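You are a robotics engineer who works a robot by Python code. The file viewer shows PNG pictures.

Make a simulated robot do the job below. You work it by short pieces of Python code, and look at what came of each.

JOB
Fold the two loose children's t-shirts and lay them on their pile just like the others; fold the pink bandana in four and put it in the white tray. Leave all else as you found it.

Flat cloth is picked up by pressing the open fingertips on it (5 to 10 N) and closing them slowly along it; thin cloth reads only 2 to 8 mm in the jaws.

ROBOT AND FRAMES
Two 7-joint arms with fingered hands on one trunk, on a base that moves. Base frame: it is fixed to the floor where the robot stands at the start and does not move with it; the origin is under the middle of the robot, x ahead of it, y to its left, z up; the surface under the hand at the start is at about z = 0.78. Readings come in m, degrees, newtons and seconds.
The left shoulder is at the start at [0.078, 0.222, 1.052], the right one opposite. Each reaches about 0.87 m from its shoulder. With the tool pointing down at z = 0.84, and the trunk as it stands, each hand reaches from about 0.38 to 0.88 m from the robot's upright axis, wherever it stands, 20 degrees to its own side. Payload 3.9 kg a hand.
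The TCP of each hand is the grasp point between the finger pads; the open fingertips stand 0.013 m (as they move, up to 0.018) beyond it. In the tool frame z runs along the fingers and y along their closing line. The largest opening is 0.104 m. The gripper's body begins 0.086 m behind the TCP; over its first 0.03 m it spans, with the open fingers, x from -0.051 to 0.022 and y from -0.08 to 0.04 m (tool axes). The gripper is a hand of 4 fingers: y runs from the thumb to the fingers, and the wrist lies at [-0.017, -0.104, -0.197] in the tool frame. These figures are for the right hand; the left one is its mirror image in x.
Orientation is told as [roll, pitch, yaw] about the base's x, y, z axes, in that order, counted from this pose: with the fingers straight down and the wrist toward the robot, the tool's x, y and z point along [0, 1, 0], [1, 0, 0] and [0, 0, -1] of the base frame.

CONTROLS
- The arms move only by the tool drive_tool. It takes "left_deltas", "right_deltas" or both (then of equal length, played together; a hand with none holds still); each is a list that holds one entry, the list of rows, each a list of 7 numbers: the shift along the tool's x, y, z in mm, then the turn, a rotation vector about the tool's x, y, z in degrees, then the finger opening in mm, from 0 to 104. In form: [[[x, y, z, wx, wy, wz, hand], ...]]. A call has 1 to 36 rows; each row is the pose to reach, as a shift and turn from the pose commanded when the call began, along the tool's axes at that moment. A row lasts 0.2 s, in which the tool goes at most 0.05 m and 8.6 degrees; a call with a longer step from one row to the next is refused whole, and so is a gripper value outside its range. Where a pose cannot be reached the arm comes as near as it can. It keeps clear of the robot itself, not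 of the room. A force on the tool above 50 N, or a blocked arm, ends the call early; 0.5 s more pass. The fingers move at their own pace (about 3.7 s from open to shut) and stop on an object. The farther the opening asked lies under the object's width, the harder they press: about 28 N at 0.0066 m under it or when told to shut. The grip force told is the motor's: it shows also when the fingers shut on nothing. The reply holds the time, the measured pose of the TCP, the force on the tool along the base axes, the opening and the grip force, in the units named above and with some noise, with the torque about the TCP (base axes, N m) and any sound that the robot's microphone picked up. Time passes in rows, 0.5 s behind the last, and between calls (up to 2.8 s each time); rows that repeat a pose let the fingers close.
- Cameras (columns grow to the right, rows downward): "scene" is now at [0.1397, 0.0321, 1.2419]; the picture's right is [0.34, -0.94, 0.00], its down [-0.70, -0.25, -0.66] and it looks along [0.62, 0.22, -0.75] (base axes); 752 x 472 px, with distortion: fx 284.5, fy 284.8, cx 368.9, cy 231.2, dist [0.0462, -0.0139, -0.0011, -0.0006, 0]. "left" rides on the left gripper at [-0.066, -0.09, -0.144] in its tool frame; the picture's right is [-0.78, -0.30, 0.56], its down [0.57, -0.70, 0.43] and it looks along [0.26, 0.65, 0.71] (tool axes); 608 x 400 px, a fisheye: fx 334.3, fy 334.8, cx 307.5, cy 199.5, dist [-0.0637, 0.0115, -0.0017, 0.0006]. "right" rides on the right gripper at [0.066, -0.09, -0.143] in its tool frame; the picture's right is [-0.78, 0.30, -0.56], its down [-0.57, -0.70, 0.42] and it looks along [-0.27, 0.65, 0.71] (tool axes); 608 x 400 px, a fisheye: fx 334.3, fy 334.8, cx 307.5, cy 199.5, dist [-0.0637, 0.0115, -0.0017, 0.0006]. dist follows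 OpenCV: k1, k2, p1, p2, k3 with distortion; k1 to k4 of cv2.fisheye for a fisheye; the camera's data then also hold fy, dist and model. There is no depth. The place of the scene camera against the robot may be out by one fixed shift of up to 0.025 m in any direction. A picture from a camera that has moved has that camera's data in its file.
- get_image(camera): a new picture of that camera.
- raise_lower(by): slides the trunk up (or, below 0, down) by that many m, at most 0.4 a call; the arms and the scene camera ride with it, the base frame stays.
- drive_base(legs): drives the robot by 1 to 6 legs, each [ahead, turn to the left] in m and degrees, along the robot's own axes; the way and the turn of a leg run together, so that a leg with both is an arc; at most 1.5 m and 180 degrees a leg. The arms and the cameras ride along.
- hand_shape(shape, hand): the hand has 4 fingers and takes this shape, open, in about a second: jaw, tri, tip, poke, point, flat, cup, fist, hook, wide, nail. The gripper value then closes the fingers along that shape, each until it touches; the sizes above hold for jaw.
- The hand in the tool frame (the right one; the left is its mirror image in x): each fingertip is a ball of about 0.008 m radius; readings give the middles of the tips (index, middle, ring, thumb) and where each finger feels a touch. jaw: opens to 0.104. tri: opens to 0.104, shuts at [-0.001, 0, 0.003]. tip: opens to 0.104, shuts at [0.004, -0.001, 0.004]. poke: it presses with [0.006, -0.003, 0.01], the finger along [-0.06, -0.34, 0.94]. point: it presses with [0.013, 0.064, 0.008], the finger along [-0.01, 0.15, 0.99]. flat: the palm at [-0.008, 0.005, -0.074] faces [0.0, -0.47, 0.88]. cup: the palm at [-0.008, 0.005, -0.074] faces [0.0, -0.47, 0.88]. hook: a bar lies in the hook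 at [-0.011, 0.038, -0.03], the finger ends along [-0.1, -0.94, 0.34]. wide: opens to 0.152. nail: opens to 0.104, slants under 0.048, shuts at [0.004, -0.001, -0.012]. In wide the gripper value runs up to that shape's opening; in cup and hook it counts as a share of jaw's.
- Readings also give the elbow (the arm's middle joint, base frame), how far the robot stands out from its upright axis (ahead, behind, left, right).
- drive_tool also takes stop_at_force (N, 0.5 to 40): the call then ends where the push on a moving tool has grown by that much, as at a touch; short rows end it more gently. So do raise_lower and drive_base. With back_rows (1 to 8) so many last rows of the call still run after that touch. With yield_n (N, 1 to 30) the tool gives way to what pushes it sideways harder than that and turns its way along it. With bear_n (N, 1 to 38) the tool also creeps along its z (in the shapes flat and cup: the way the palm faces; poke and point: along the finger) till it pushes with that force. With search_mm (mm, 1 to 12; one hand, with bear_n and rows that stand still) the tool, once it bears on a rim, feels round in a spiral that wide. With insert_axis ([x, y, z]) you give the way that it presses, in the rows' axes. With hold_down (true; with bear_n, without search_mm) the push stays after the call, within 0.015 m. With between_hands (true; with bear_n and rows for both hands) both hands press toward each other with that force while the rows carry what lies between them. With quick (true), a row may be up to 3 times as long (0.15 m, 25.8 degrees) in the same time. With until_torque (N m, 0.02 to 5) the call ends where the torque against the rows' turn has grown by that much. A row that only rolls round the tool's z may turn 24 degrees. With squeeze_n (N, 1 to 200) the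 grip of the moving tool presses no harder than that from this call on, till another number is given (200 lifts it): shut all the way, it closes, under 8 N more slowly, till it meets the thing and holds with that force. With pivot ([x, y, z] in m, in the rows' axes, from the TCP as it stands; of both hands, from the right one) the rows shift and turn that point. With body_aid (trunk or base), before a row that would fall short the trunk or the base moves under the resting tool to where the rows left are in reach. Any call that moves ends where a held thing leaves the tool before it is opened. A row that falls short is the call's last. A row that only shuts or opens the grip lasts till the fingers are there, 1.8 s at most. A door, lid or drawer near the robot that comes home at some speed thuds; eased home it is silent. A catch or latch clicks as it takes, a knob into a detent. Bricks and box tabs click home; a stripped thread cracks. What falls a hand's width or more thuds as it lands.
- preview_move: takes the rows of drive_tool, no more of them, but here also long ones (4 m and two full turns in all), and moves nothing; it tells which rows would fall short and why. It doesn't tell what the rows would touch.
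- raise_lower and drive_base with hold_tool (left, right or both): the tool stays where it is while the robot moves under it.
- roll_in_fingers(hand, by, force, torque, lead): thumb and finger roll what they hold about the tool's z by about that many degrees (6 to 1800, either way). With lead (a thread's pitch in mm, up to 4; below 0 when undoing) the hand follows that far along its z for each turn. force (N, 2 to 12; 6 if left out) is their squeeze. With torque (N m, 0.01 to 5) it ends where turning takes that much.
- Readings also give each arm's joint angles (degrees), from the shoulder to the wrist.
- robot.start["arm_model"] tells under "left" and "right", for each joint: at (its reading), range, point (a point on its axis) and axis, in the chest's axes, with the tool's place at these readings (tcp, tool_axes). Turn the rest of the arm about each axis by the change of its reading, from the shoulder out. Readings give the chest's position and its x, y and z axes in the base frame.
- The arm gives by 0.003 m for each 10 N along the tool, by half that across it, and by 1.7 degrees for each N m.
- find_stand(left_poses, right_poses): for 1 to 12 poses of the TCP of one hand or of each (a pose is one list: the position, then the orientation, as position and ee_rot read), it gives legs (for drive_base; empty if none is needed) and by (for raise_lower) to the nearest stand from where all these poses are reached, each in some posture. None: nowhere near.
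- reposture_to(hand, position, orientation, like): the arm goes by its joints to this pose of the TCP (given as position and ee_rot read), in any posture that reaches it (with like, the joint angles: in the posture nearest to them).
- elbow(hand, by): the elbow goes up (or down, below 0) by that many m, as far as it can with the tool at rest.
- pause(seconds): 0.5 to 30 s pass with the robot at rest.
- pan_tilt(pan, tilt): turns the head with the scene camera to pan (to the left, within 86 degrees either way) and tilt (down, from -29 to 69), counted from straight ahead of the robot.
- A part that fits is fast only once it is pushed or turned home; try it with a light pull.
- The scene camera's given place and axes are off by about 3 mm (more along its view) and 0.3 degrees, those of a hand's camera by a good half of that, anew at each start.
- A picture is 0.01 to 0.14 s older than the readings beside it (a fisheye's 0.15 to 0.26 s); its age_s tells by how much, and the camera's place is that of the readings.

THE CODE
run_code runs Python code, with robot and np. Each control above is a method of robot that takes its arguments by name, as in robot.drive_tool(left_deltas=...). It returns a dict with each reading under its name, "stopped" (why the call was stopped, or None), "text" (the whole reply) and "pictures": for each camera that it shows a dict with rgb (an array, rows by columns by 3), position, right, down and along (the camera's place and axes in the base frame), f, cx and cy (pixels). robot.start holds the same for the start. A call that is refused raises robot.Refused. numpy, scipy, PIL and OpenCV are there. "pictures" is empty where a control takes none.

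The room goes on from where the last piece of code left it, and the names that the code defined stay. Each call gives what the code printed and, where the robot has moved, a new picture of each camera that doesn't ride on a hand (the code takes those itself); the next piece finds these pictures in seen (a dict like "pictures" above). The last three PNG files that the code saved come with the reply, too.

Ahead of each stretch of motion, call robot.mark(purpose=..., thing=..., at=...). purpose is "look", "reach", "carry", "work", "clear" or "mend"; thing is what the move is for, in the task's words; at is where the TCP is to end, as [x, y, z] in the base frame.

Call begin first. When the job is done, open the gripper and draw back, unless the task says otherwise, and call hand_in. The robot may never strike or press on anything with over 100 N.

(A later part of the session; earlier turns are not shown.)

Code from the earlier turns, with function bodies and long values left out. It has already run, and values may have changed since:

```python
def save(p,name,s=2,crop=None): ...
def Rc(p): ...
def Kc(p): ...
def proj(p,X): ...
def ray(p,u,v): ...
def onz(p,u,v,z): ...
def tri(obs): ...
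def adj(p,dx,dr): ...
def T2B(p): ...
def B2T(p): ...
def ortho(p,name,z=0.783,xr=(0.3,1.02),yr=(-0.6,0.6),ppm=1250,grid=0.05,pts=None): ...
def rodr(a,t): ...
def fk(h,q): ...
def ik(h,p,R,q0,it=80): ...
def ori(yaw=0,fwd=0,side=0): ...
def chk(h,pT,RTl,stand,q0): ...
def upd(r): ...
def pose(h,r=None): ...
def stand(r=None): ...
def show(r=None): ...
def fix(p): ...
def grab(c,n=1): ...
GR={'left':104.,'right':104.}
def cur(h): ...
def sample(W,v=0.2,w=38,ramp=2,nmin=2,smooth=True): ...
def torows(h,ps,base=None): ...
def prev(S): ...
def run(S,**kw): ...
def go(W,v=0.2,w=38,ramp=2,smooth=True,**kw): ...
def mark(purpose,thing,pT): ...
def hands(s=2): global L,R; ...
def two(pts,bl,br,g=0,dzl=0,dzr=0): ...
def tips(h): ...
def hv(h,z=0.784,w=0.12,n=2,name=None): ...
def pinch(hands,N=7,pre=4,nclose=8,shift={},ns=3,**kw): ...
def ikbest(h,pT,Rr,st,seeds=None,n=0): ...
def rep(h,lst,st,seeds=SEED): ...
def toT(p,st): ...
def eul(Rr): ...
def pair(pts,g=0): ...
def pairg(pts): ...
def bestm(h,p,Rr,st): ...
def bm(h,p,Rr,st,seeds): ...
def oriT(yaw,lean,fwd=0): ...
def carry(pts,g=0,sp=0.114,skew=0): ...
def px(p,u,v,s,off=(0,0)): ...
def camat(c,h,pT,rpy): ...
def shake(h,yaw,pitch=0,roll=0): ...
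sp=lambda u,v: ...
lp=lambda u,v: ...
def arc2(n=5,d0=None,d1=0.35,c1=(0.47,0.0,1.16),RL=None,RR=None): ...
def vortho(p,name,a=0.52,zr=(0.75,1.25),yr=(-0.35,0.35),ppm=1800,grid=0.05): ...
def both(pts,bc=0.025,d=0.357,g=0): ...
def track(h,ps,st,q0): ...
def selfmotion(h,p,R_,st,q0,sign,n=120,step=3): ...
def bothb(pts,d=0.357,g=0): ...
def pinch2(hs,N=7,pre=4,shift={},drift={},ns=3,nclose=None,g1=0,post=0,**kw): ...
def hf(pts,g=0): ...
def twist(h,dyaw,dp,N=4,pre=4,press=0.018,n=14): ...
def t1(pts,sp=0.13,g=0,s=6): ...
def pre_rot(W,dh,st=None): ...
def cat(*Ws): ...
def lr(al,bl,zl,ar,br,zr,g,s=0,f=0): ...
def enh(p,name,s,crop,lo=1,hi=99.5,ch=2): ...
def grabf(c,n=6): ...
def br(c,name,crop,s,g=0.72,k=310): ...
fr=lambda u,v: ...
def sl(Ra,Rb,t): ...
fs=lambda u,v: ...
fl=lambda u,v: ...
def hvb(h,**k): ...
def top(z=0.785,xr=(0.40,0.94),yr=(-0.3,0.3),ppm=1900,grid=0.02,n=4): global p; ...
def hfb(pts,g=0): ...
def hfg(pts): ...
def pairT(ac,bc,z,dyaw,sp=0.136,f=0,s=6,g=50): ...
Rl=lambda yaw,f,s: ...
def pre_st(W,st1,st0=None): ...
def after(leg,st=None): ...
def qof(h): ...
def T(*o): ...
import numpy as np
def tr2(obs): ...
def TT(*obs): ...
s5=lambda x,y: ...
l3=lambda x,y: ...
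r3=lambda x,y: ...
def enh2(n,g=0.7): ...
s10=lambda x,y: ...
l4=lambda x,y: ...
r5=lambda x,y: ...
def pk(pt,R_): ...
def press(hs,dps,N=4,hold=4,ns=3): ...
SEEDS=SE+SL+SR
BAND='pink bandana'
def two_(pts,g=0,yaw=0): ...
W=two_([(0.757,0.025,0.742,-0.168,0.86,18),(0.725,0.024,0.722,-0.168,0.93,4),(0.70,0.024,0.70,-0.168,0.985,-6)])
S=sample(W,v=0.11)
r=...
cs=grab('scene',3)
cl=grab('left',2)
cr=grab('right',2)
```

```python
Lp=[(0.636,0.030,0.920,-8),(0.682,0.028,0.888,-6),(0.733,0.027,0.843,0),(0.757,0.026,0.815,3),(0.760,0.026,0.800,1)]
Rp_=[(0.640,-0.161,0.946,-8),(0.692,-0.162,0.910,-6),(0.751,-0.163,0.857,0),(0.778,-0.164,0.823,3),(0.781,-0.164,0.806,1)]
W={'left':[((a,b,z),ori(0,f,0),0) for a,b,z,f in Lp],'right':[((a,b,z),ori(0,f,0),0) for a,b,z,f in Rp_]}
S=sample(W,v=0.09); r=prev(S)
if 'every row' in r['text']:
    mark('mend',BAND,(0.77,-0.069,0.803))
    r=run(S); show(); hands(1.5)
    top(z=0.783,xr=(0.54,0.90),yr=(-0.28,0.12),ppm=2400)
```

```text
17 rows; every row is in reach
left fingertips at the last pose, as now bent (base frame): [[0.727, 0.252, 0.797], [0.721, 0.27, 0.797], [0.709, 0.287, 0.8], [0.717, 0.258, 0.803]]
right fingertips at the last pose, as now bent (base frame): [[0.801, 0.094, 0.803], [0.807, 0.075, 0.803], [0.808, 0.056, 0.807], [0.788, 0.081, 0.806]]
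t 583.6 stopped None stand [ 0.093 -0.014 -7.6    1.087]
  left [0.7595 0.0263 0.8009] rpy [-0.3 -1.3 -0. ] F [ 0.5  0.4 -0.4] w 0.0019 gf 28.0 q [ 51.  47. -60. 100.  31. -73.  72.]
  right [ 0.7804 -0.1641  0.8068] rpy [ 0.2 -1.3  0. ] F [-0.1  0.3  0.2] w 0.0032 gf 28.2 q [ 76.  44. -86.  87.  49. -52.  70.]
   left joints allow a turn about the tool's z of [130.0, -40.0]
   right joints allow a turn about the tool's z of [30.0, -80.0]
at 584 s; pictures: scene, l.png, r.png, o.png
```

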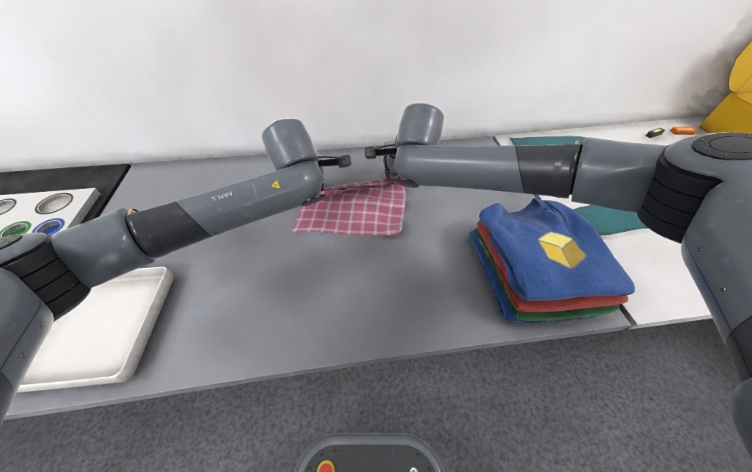

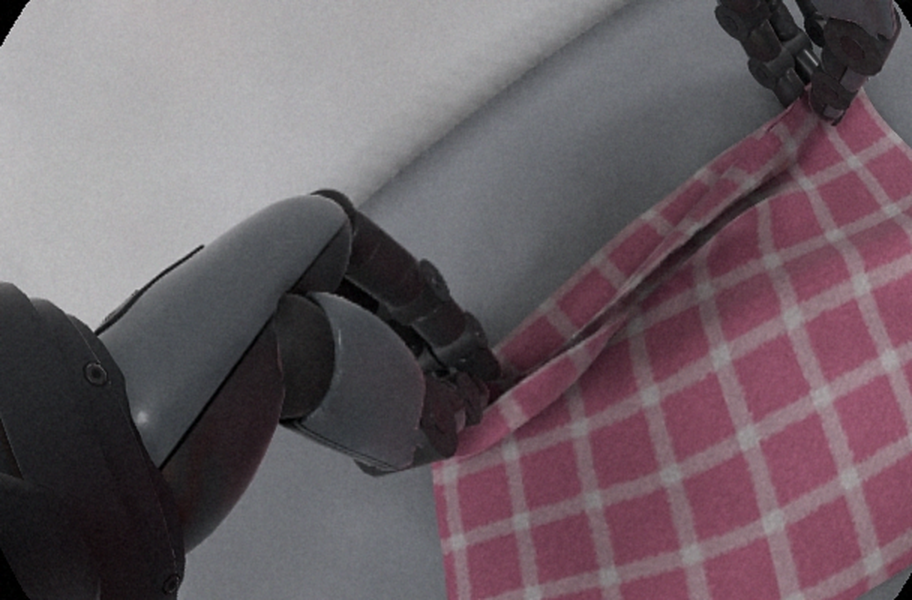

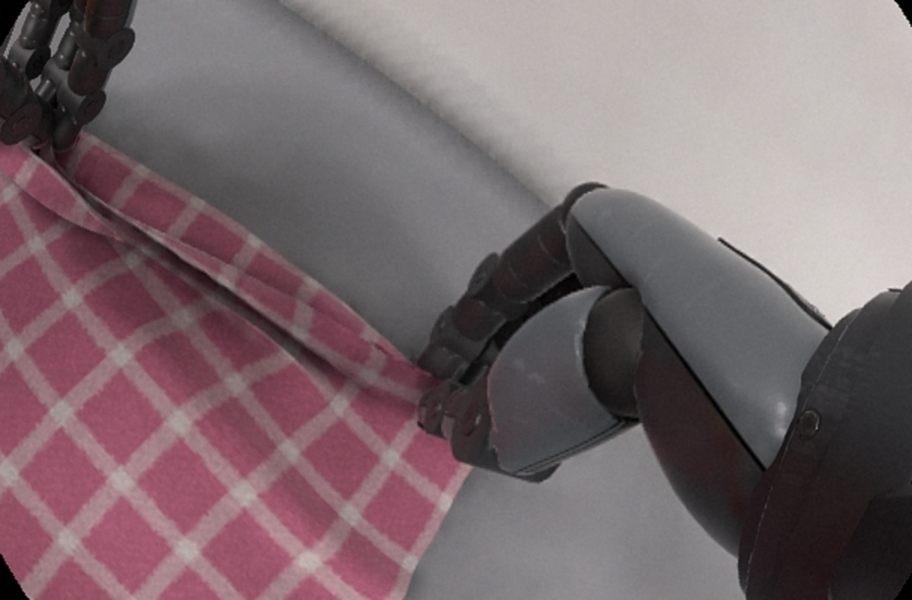

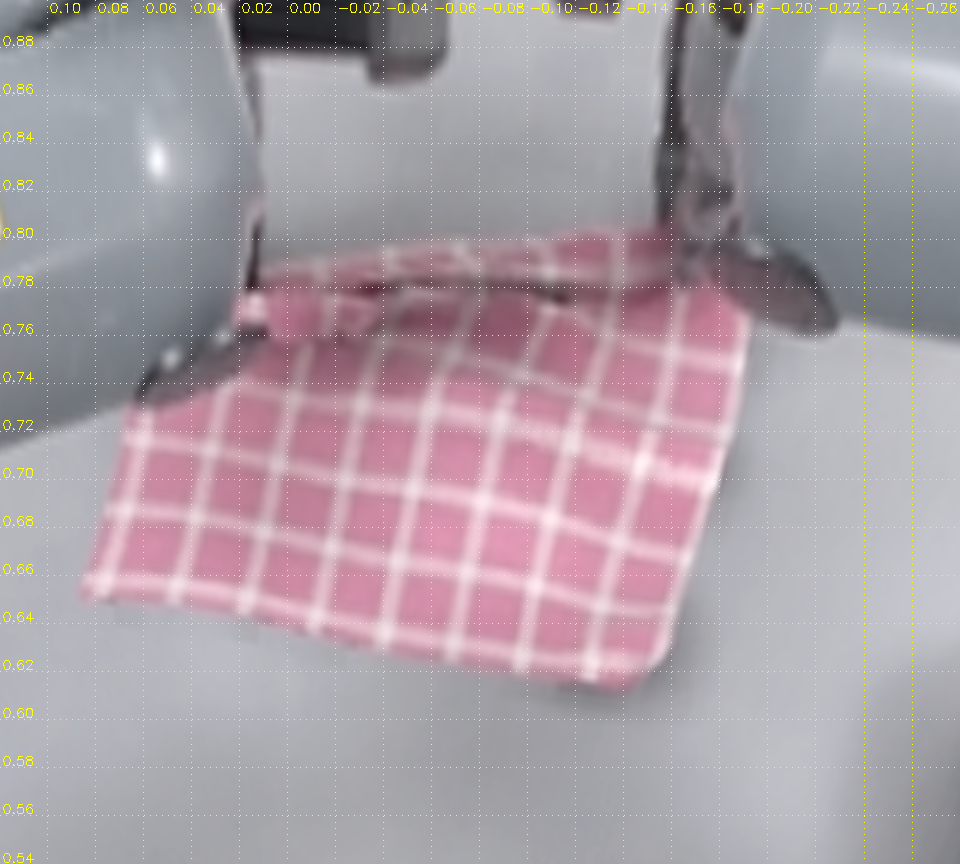

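```python
cs=grab('scene',8); save(cs,'s.png',9,(285,170,415,250))
cl=grab('left',3); br(cl,'l.png',(260,120,608,400),3)
```

```text
at 584 s; pictures: s.png, l.png
```

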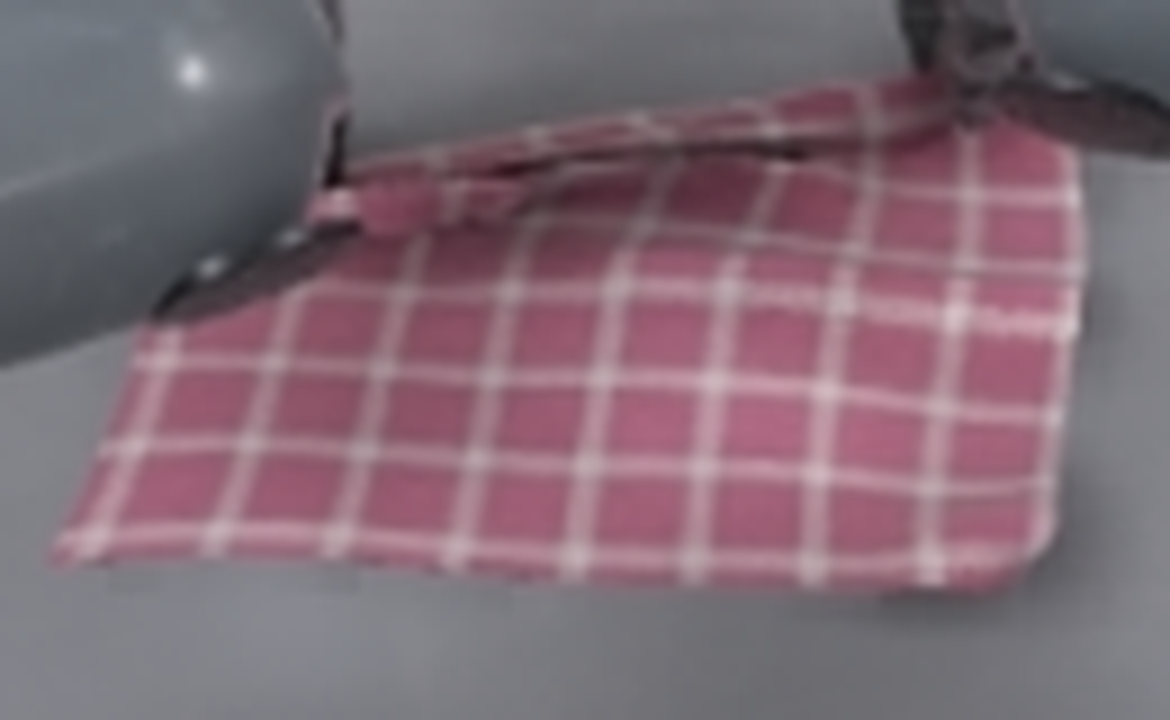

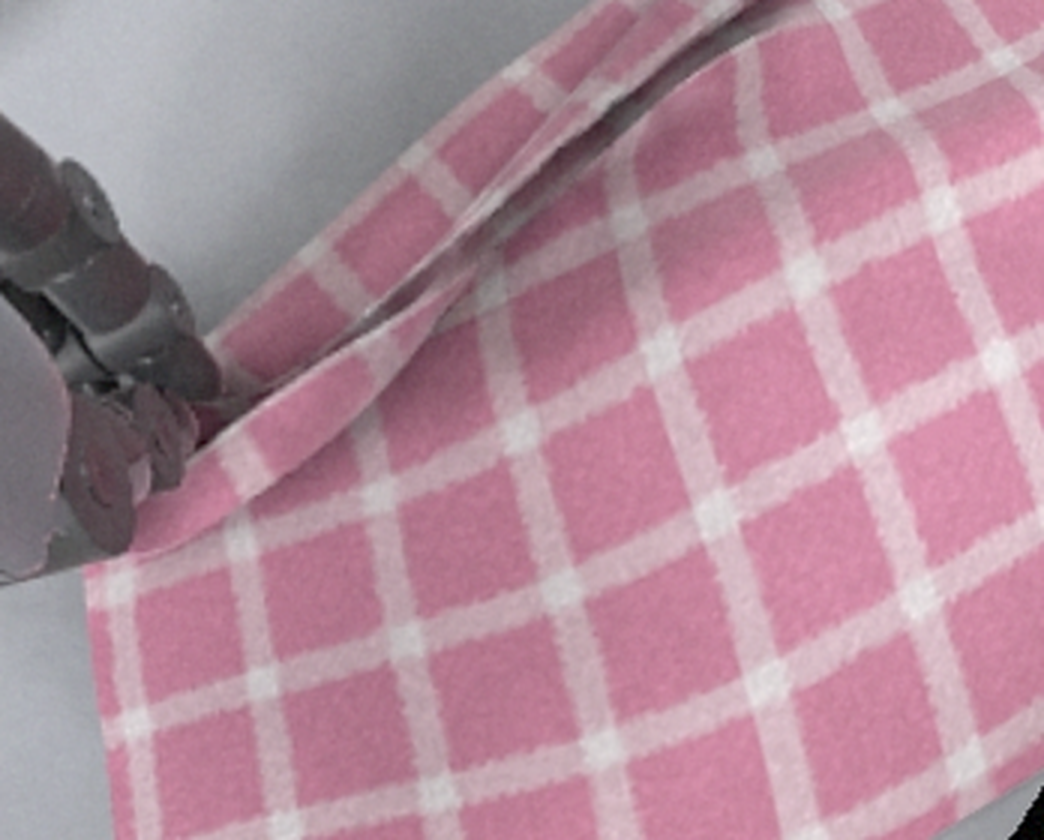

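```python
W={'left':[((0.80,0.024,0.806),ori(0,0,0),0),((0.832,0.020,0.803),ori(0,0,0),0)],'right':[((0.787,-0.166,0.810),ori(0,0,0),0),((0.808,-0.169,0.808),ori(0,0,0),0)]}
S=sample(W,v=0.06); r=prev(S)
if 'every row' in r['text']:
    mark('mend',BAND,(0.82,-0.074,0.805))
    r=run(S); show(); hands(1.5)
    top(z=0.783,xr=(0.54,0.90),yr=(-0.28,0.12),ppm=2400)
```

```text
8 rows; every row is in reach
left fingertips at the last pose, as now bent (base frame): [[0.798, 0.268, 0.799], [0.791, 0.286, 0.799], [0.78, 0.303, 0.802], [0.787, 0.275, 0.804]]
right fingertips at the last pose, as now bent (base frame): [[0.829, 0.097, 0.804], [0.834, 0.079, 0.804], [0.835, 0.059, 0.808], [0.816, 0.085, 0.807]]
t 585.6 stopped None stand [ 0.093 -0.014 -7.6    1.087]
  left [0.8316 0.0198 0.8023] rpy [ 0.4  0.2 -0.1] F [-0.   0.3 -0.7] w 0.0019 gf 28.0 q [ 59.  38. -60.  79.  37. -68.  63.]
  right [ 0.8077 -0.1681  0.8081] rpy [0.  0.2 0. ] F [-0.2  0.4  0.4] w 0.0032 gf 27.6 q [ 78.  39. -86.  77.  55. -51.  62.]
   left joints allow a turn about the tool's z of [80.0, -30.0]
   right joints allow a turn about the tool's z of [40.0, -60.0]
at 586 s; pictures: scene, l.png, r.png, o.png
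```

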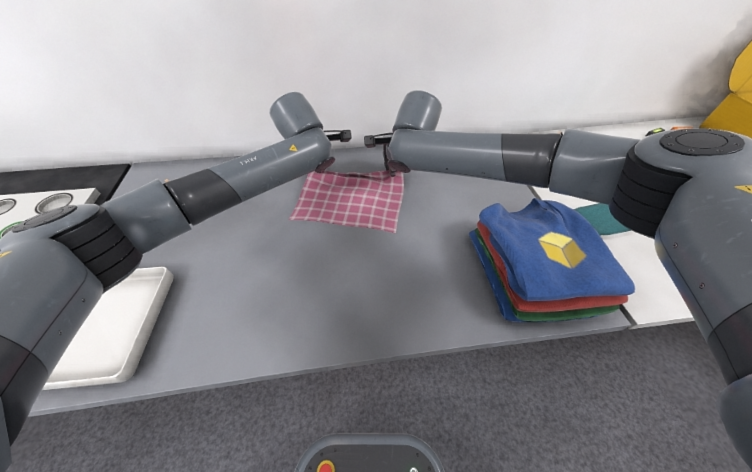

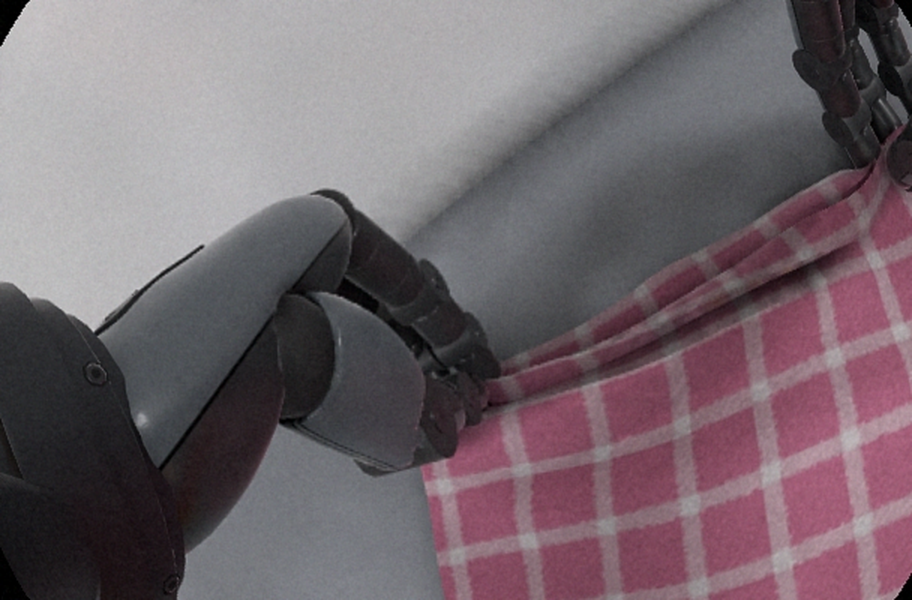

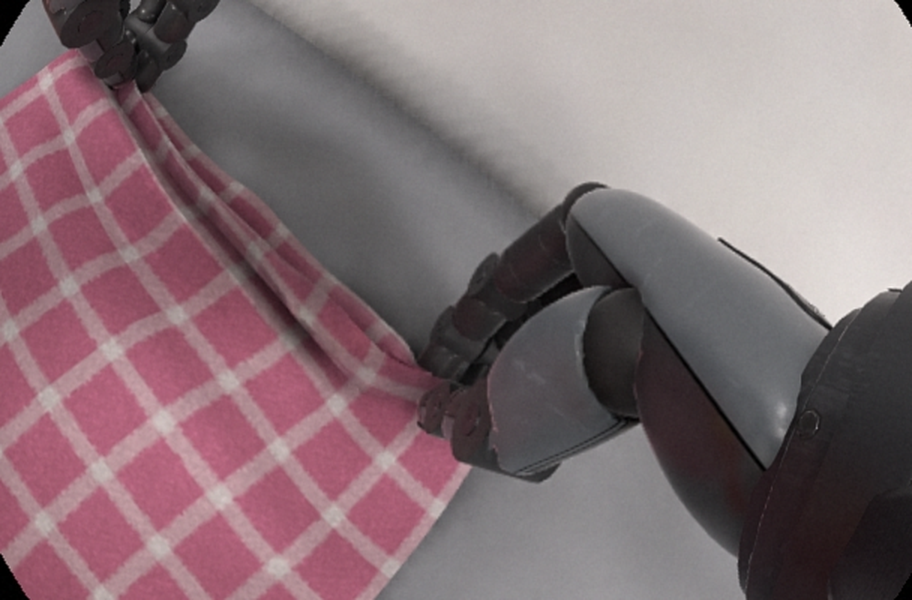

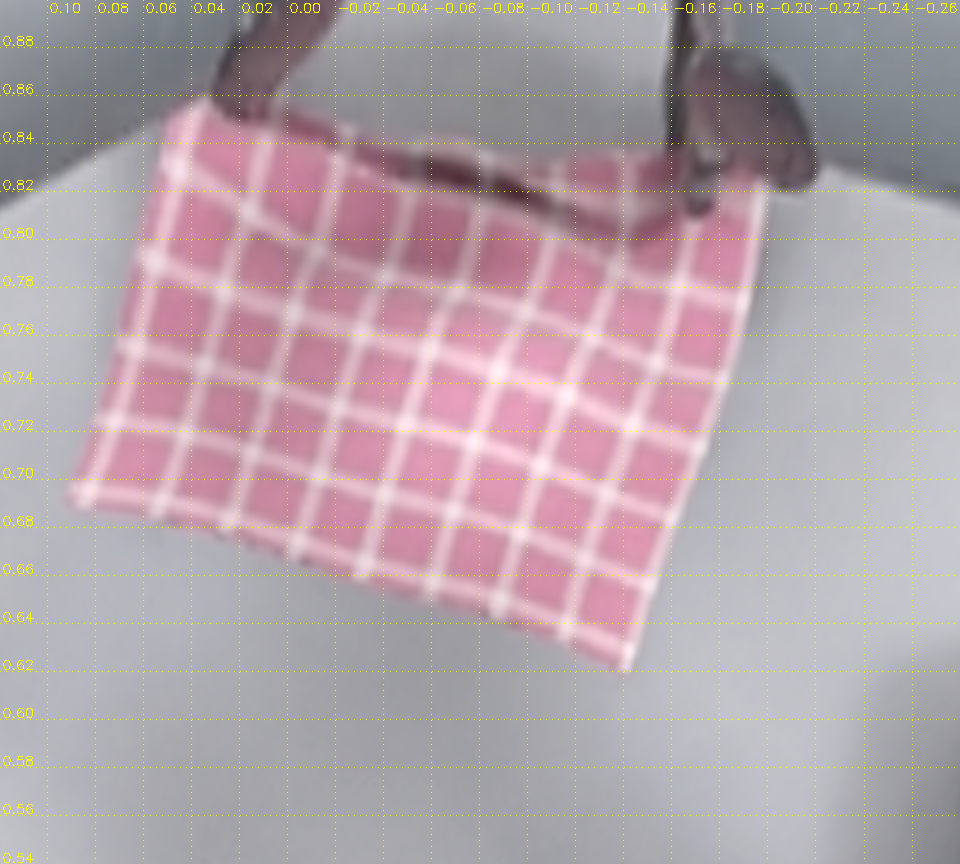

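```python
u=np.array([np.cos(np.radians(-12)),np.sin(np.radians(-12)),0]); Ry=ori(-12,0,0)
D={}
for h,zt in (('left',0.7915),('right',0.7975)):
    p0,R_=pose(h); p1=np.array([p0[0]+0.002,p0[1],zt])
    ps=[(p0+(p1-p0)*min(1,(i+1)/3),sl(R_,Ry,min(1,(i+1)/3)),0) for i in range(4)]
    n=11; g1=62
    ps+=[(p1+u*0.026*(i+1)/n,Ry,g1*(i+1)/n) for i in range(n)]+[(p1+u*0.026,Ry,g1)]
    D[h+'_deltas']=[torows(h,ps)]; GR[h]=float(g1)
mark('mend',BAND,(0.847,-0.08,0.794))
r=upd(robot.drive_tool(**D,bear_n=3)); show()
cl=grab('left',3); cr=grab('right',3)
ortho(cl,'lo.png',z=0.781,xr=(0.72,0.95),yr=(-0.24,0.08),ppm=3200,grid=0.02,pts=tips('left')); enh2('lo.png')
ortho(cr,'ro.png',z=0.787,xr=(0.72,0.95),yr=(-0.24,0.08),ppm=3200,grid=0.02,pts=tips('right')); enh2('ro.png')
top(z=0.783,xr=(0.58,0.94),yr=(-0.28,0.12),ppm=2400)
```

```text
t 589.3 stopped None stand [ 0.092 -0.014 -7.6    1.087]
  left [0.8594 0.0143 0.7907] rpy [ -0.1   0.1 -11.9] F [-0.3  0.5  3.2] w 0.0666 gf 0.1 q [ 61.  35. -60.  68.  45. -57.  46.]
  right [ 0.8349 -0.1736  0.7979] rpy [ -0.2  -0.1 -12. ] F [0.1 0.5 0.1] w 0.0618 gf 0.1 q [ 78.  31. -85.  65.  53. -55.  70.]
   left joints allow a turn about the tool's z of [50.0, -30.0]
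   right joints allow a turn about the tool's z of [30.0, -60.0]
at 589 s; pictures: scene, lo.png, ro.png, o.png
```

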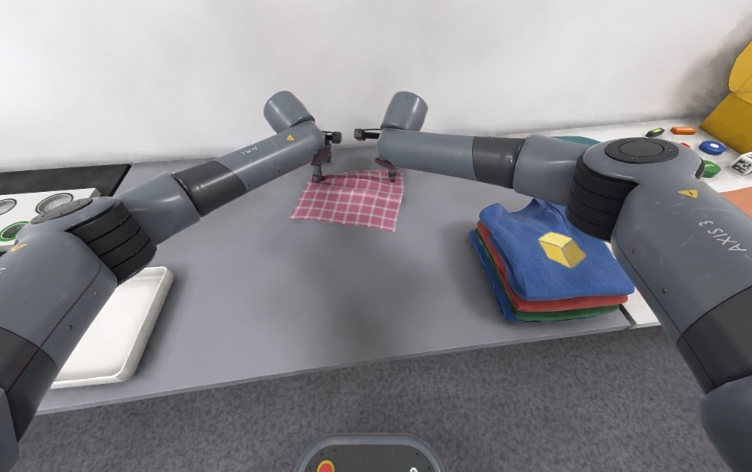

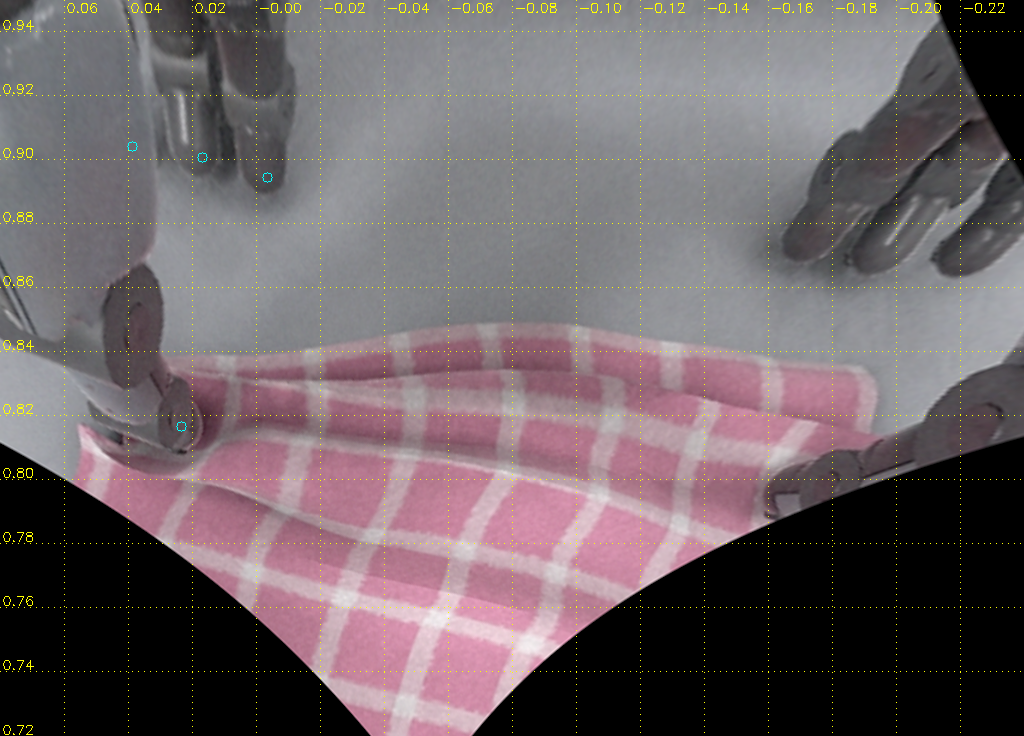

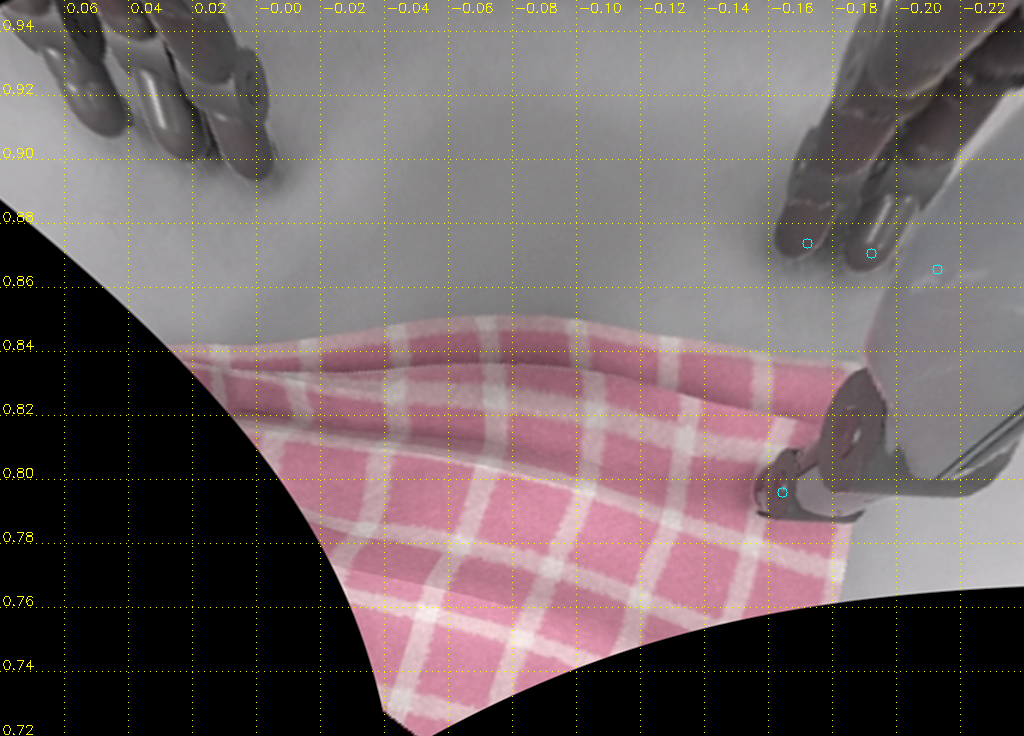

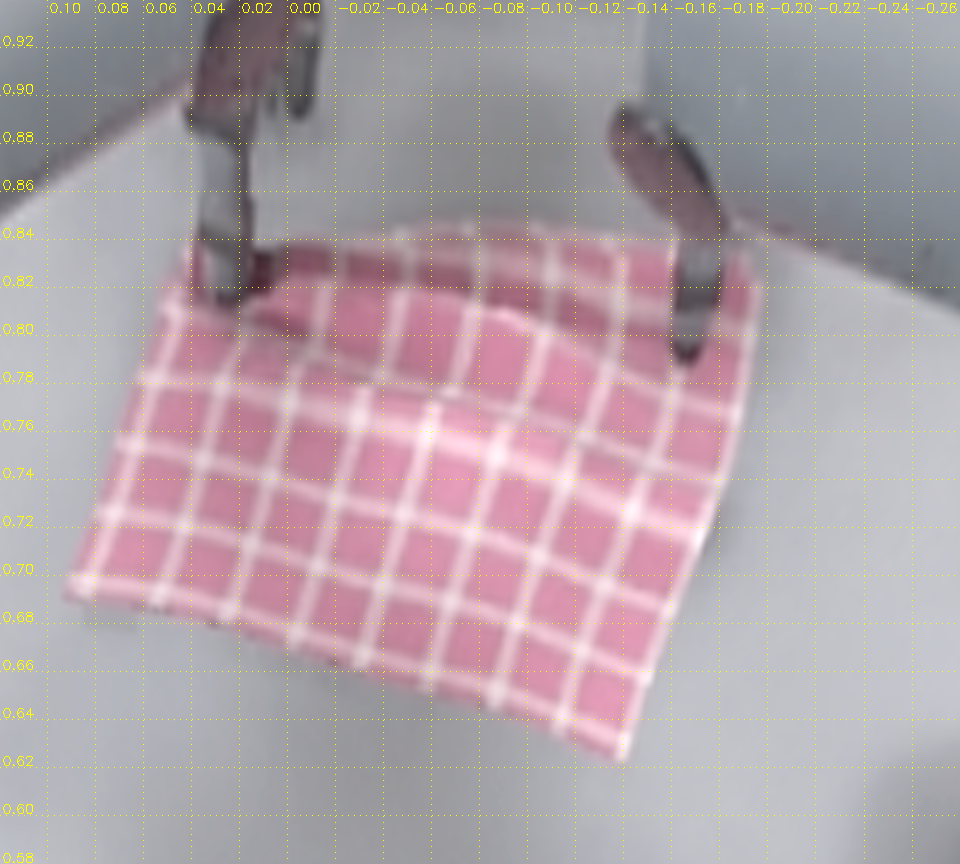

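```python
a1,Rl_=pose('left'); a2,Rr2=pose('right')
W={'left':[(a1+[0,0,0.033],Rl_,62),((0.83,0.008,0.826),ori(-4,0,0),36),((0.814,0.004,0.812),ori(0,0,0),29)],
   'right':[(a2+[0,0,0.03],Rr2,60),((0.82,-0.169,0.83),ori(-4,0,0),38),((0.809,-0.166,0.818),ori(0,0,0),32)]}
S=sample(W,v=0.07); r=prev(S)
if 'every row' in r['text']:
    mark('mend',BAND,(0.812,-0.08,0.815))
    r=run(S); show()
    cl=grab('left',3); cr=grab('right',3)
    ortho(cl,'lo.png',z=0.782,xr=(0.74,0.90),yr=(-0.14,0.08),ppm=4500,grid=0.01,pts=tips('left')); enh2('lo.png')
    ortho(cr,'ro.png',z=0.788,xr=(0.74,0.90),yr=(-0.22,0.0),ppm=4500,grid=0.01,pts=tips('right')); enh2('ro.png')
```

```text
10 rows; every row is in reach
left fingertips at the last pose, as now bent (base frame): [[0.812, 0.255, 0.806], [0.808, 0.275, 0.806], [0.8, 0.296, 0.809], [0.731, 0.239, 0.807]]
right fingertips at the last pose, as now bent (base frame): [[0.855, 0.11, 0.813], [0.862, 0.09, 0.813], [0.869, 0.069, 0.817], [0.783, 0.077, 0.814]]
t 591.8 stopped None stand [ 0.093 -0.014 -7.6    1.087]
  left [0.8142 0.0042 0.8096] rpy [-0.1  0.  -0.1] F [ 0.3  0.4 -0.6] w 0.0285 gf 0.0 q [ 58.  38. -59.  83.  35. -71.  65.]
  right [ 0.8094 -0.1662  0.8176] rpy [ 0.  -0.1 -0.3] F [-0.4  0.3  0.5] w 0.0323 gf 0.2 q [ 77.  39. -83.  78.  54. -53.  62.]
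   left joints allow a turn about the tool's z of [90.0, -20.0]
   right joints allow a turn about the tool's z of [30.0, -60.0]
at 592 s; pictures: scene, lo.png, ro.png
```

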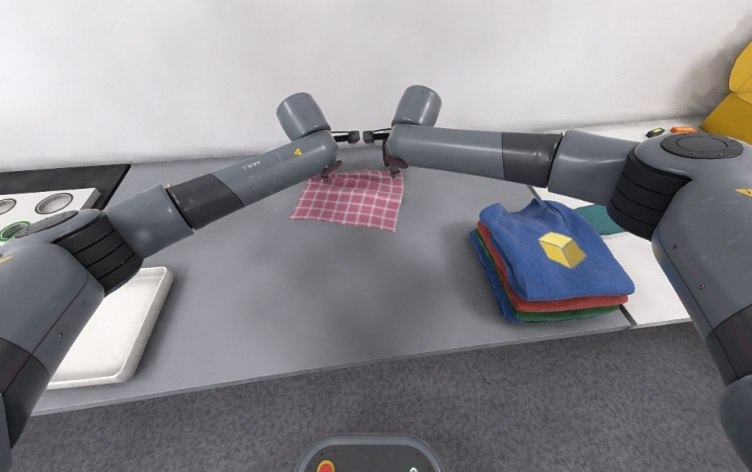

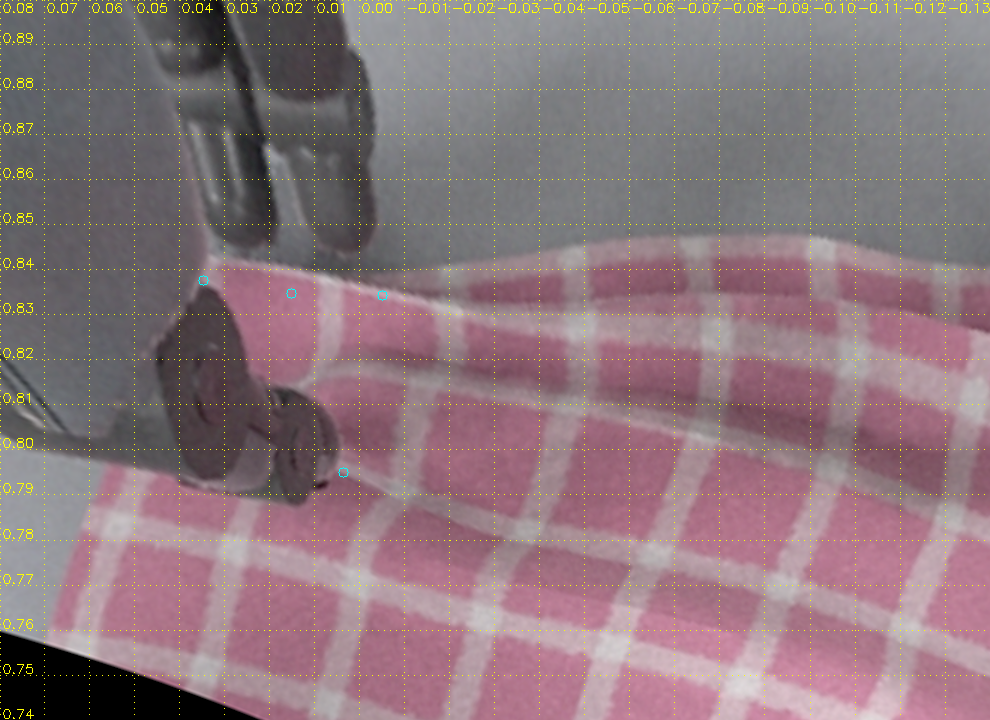

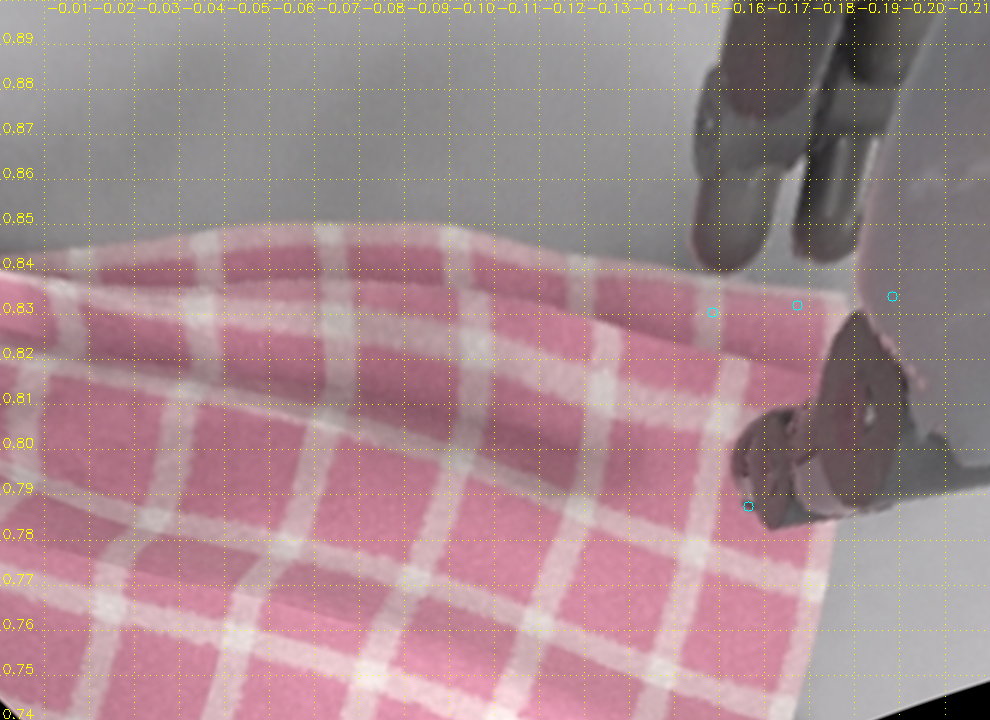

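```python
Rl2=ori(-14,0,0)
W={'left':[((0.8155,-0.015,0.803),Rl2,38)],'right':[((0.8095,-0.165,0.809),ori(0,0,0),32)]}
S=sample(W,v=0.05); r=prev(S)
if 'every row' in r['text']:
    r=run(S)
    D={}
    for h,g0,g1,zt in (('left',38,104,0.7935),('right',32,66,0.7995)):
        p0,R_=pose(h); p1=np.array([p0[0],p0[1],zt]); u=R_[:,1]*[1,1,0]
        ps=[(p0+(p1-p0)*min(1,(i+1)/2),R_,g0) for i in range(4)]
        n=12
        ps+=[(p1-u*0.0005*(g1-g0)*(i+1)/n,R_,g0+(g1-g0)*(i+1)/n) for i in range(n)]; ps+=[ps[-1]]
        D[h+'_deltas']=[torows(h,ps)]; GR[h]=float(g1)
    mark('mend',BAND,(0.79,-0.085,0.794))
    r=upd(robot.drive_tool(**D,bear_n=5)); show()
    cl=grab('left',3); cr=grab('right',3)
    ortho(cl,'lo.png',z=0.781,xr=(0.66,0.90),yr=(-0.24,0.10),ppm=3000,grid=0.02,pts=tips('left')); enh2('lo.png')
    ortho(cr,'ro.png',z=0.787,xr=(0.66,0.90),yr=(-0.24,0.10),ppm=3000,grid=0.02,pts=tips('right')); enh2('ro.png')
    top(z=0.783,xr=(0.54,0.90),yr=(-0.28,0.12),ppm=2400)
```

```text
4 rows; every row is in reach
left fingertips at the last pose, as now bent (base frame): [[0.8, 0.227, 0.8], [0.801, 0.247, 0.8], [0.801, 0.267, 0.802], [0.762, 0.233, 0.801]]
right fingertips at the last pose, as now bent (base frame): [[0.838, 0.105, 0.806], [0.846, 0.087, 0.806], [0.854, 0.067, 0.809], [0.8, 0.083, 0.807]]
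t 597.1 stopped None stand [ 0.092 -0.014 -7.6    1.087]
  left [ 0.7832 -0.0076  0.7885] rpy [ -0.1  -0.6 -13.9] F [0.9 0.  4.1] w 0.095 gf 0.1 q [ 54.  42. -60.  90.  37. -64.  56.]
  right [ 0.7925 -0.1646  0.7962] rpy [-0.  -0.3  0.2] F [-0.4  0.   5. ] w 0.0659 gf 0.1 q [ 75.  40. -85.  81.  51. -52.  66.]
   left joints allow a turn about the tool's z of [90.0, -40.0]
   right joints allow a turn about the tool's z of [30.0, -70.0]
at 600 s; pictures: scene, lo.png, ro.png, o.png
```

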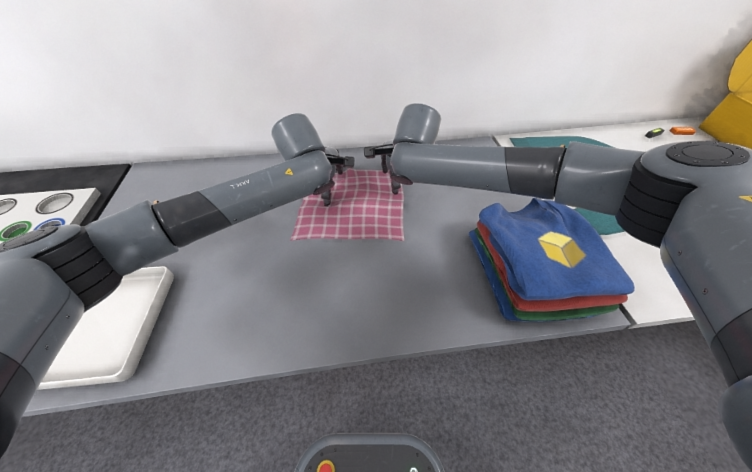

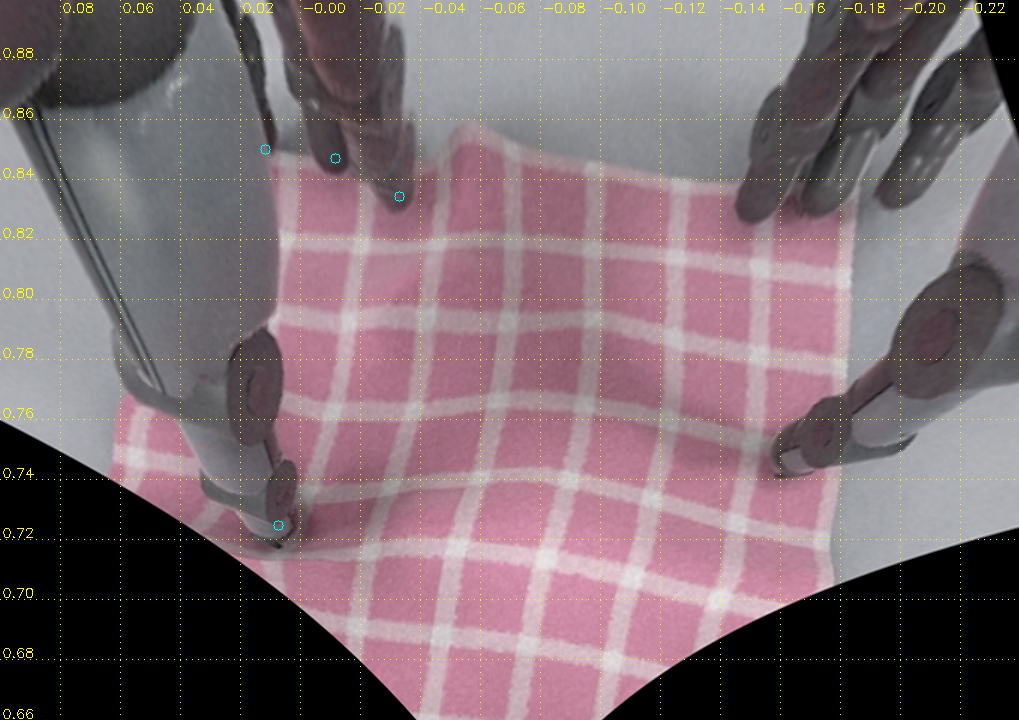

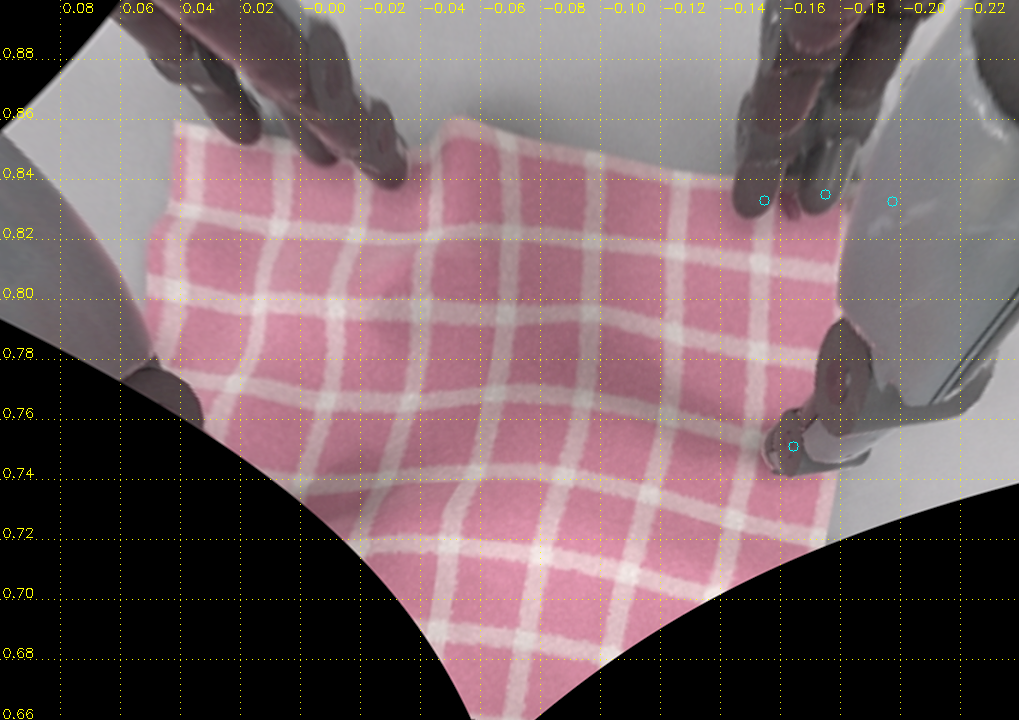

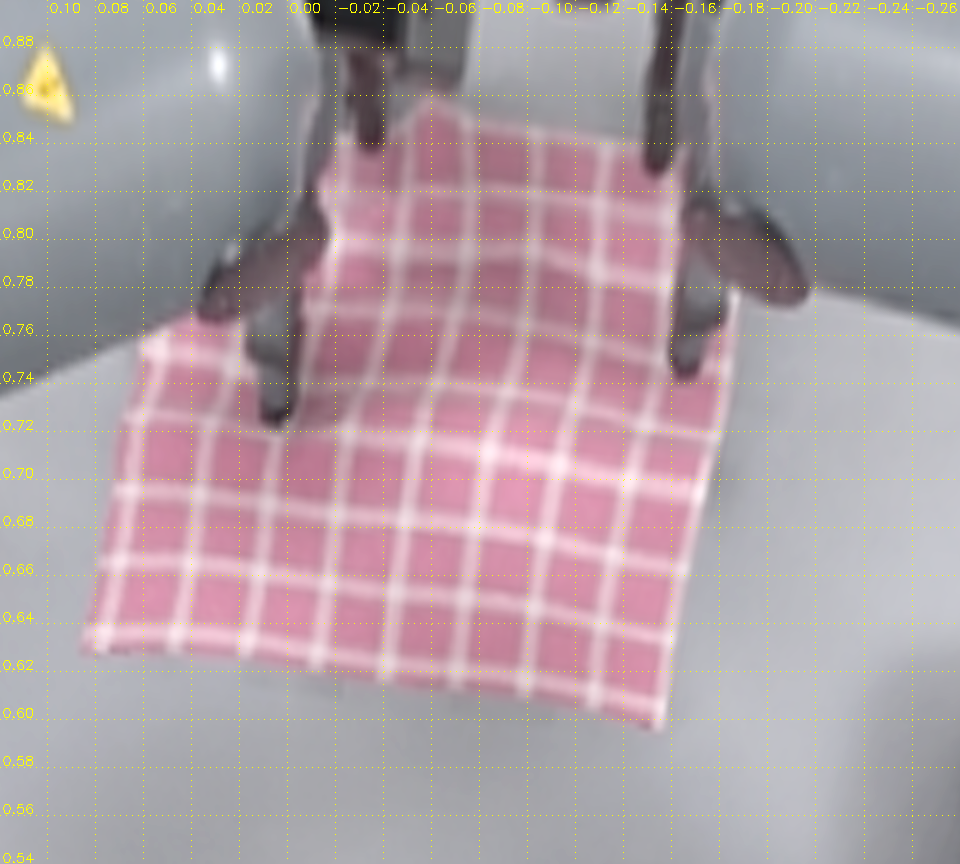

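```python
a1,Rl_=pose('left'); a2,Rr2=pose('right'); Ry=ori(-7.5,0,0)
W={'left':[(a1+[0,0,0.035],Rl_,92),((0.71,0.035,0.84),ori(-10,0,0),56),((0.648,0.058,0.825),Ry,36),((0.644,0.059,0.810),Ry,34)],
   'right':[(a2+[0,0,0.033],Rr2,64),((0.70,-0.148,0.846),ori(-4,0,0),46),((0.622,-0.135,0.831),Ry,34),((0.617,-0.134,0.816),Ry,34)]}
S=sample(W,v=0.1); r=prev(S)
if 'every row' in r['text']:
    mark('reach',BAND,(0.63,-0.038,0.813))
    r=run(S); show()
    hv('left',z=0.781,w=0.08); hv('right',z=0.787,w=0.08); enh2('lo.png'); enh2('ro.png')
    top(z=0.783,xr=(0.54,0.90),yr=(-0.28,0.12),ppm=2400)
```

```text
15 rows; every row is in reach
left fingertips at the last pose, as now bent (base frame): [[0.655, 0.252, 0.804], [0.652, 0.275, 0.802], [0.648, 0.299, 0.806], [0.54, 0.243, 0.806]]
right fingertips at the last pose, as now bent (base frame): [[0.666, 0.077, 0.81], [0.671, 0.057, 0.81], [0.675, 0.035, 0.814], [0.587, 0.052, 0.813]]
t 605.7 stopped None stand [ 0.093 -0.014 -7.6    1.086]
  left [0.6445 0.06   0.806 ] rpy [ 0.2  0.5 -7.8] F [ 0.2  0.4 -0.7] w 0.0342 gf 0.1 q [ 37.  61. -54. 127.  30. -76.  72.]
  right [ 0.6169 -0.1353  0.8142] rpy [ 0.1  0.3 -7.4] F [-0.5  0.3  0.4] w 0.0339 gf 0.1 q [ 71.  57. -86. 124.  37. -74.  95.]
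   left joints allow a turn about the tool's z of [240.0, -40.0]
   right joints allow a turn about the tool's z of [50.0, -240.0]
at 606 s; pictures: scene, lo.png, ro.png, o.png
```

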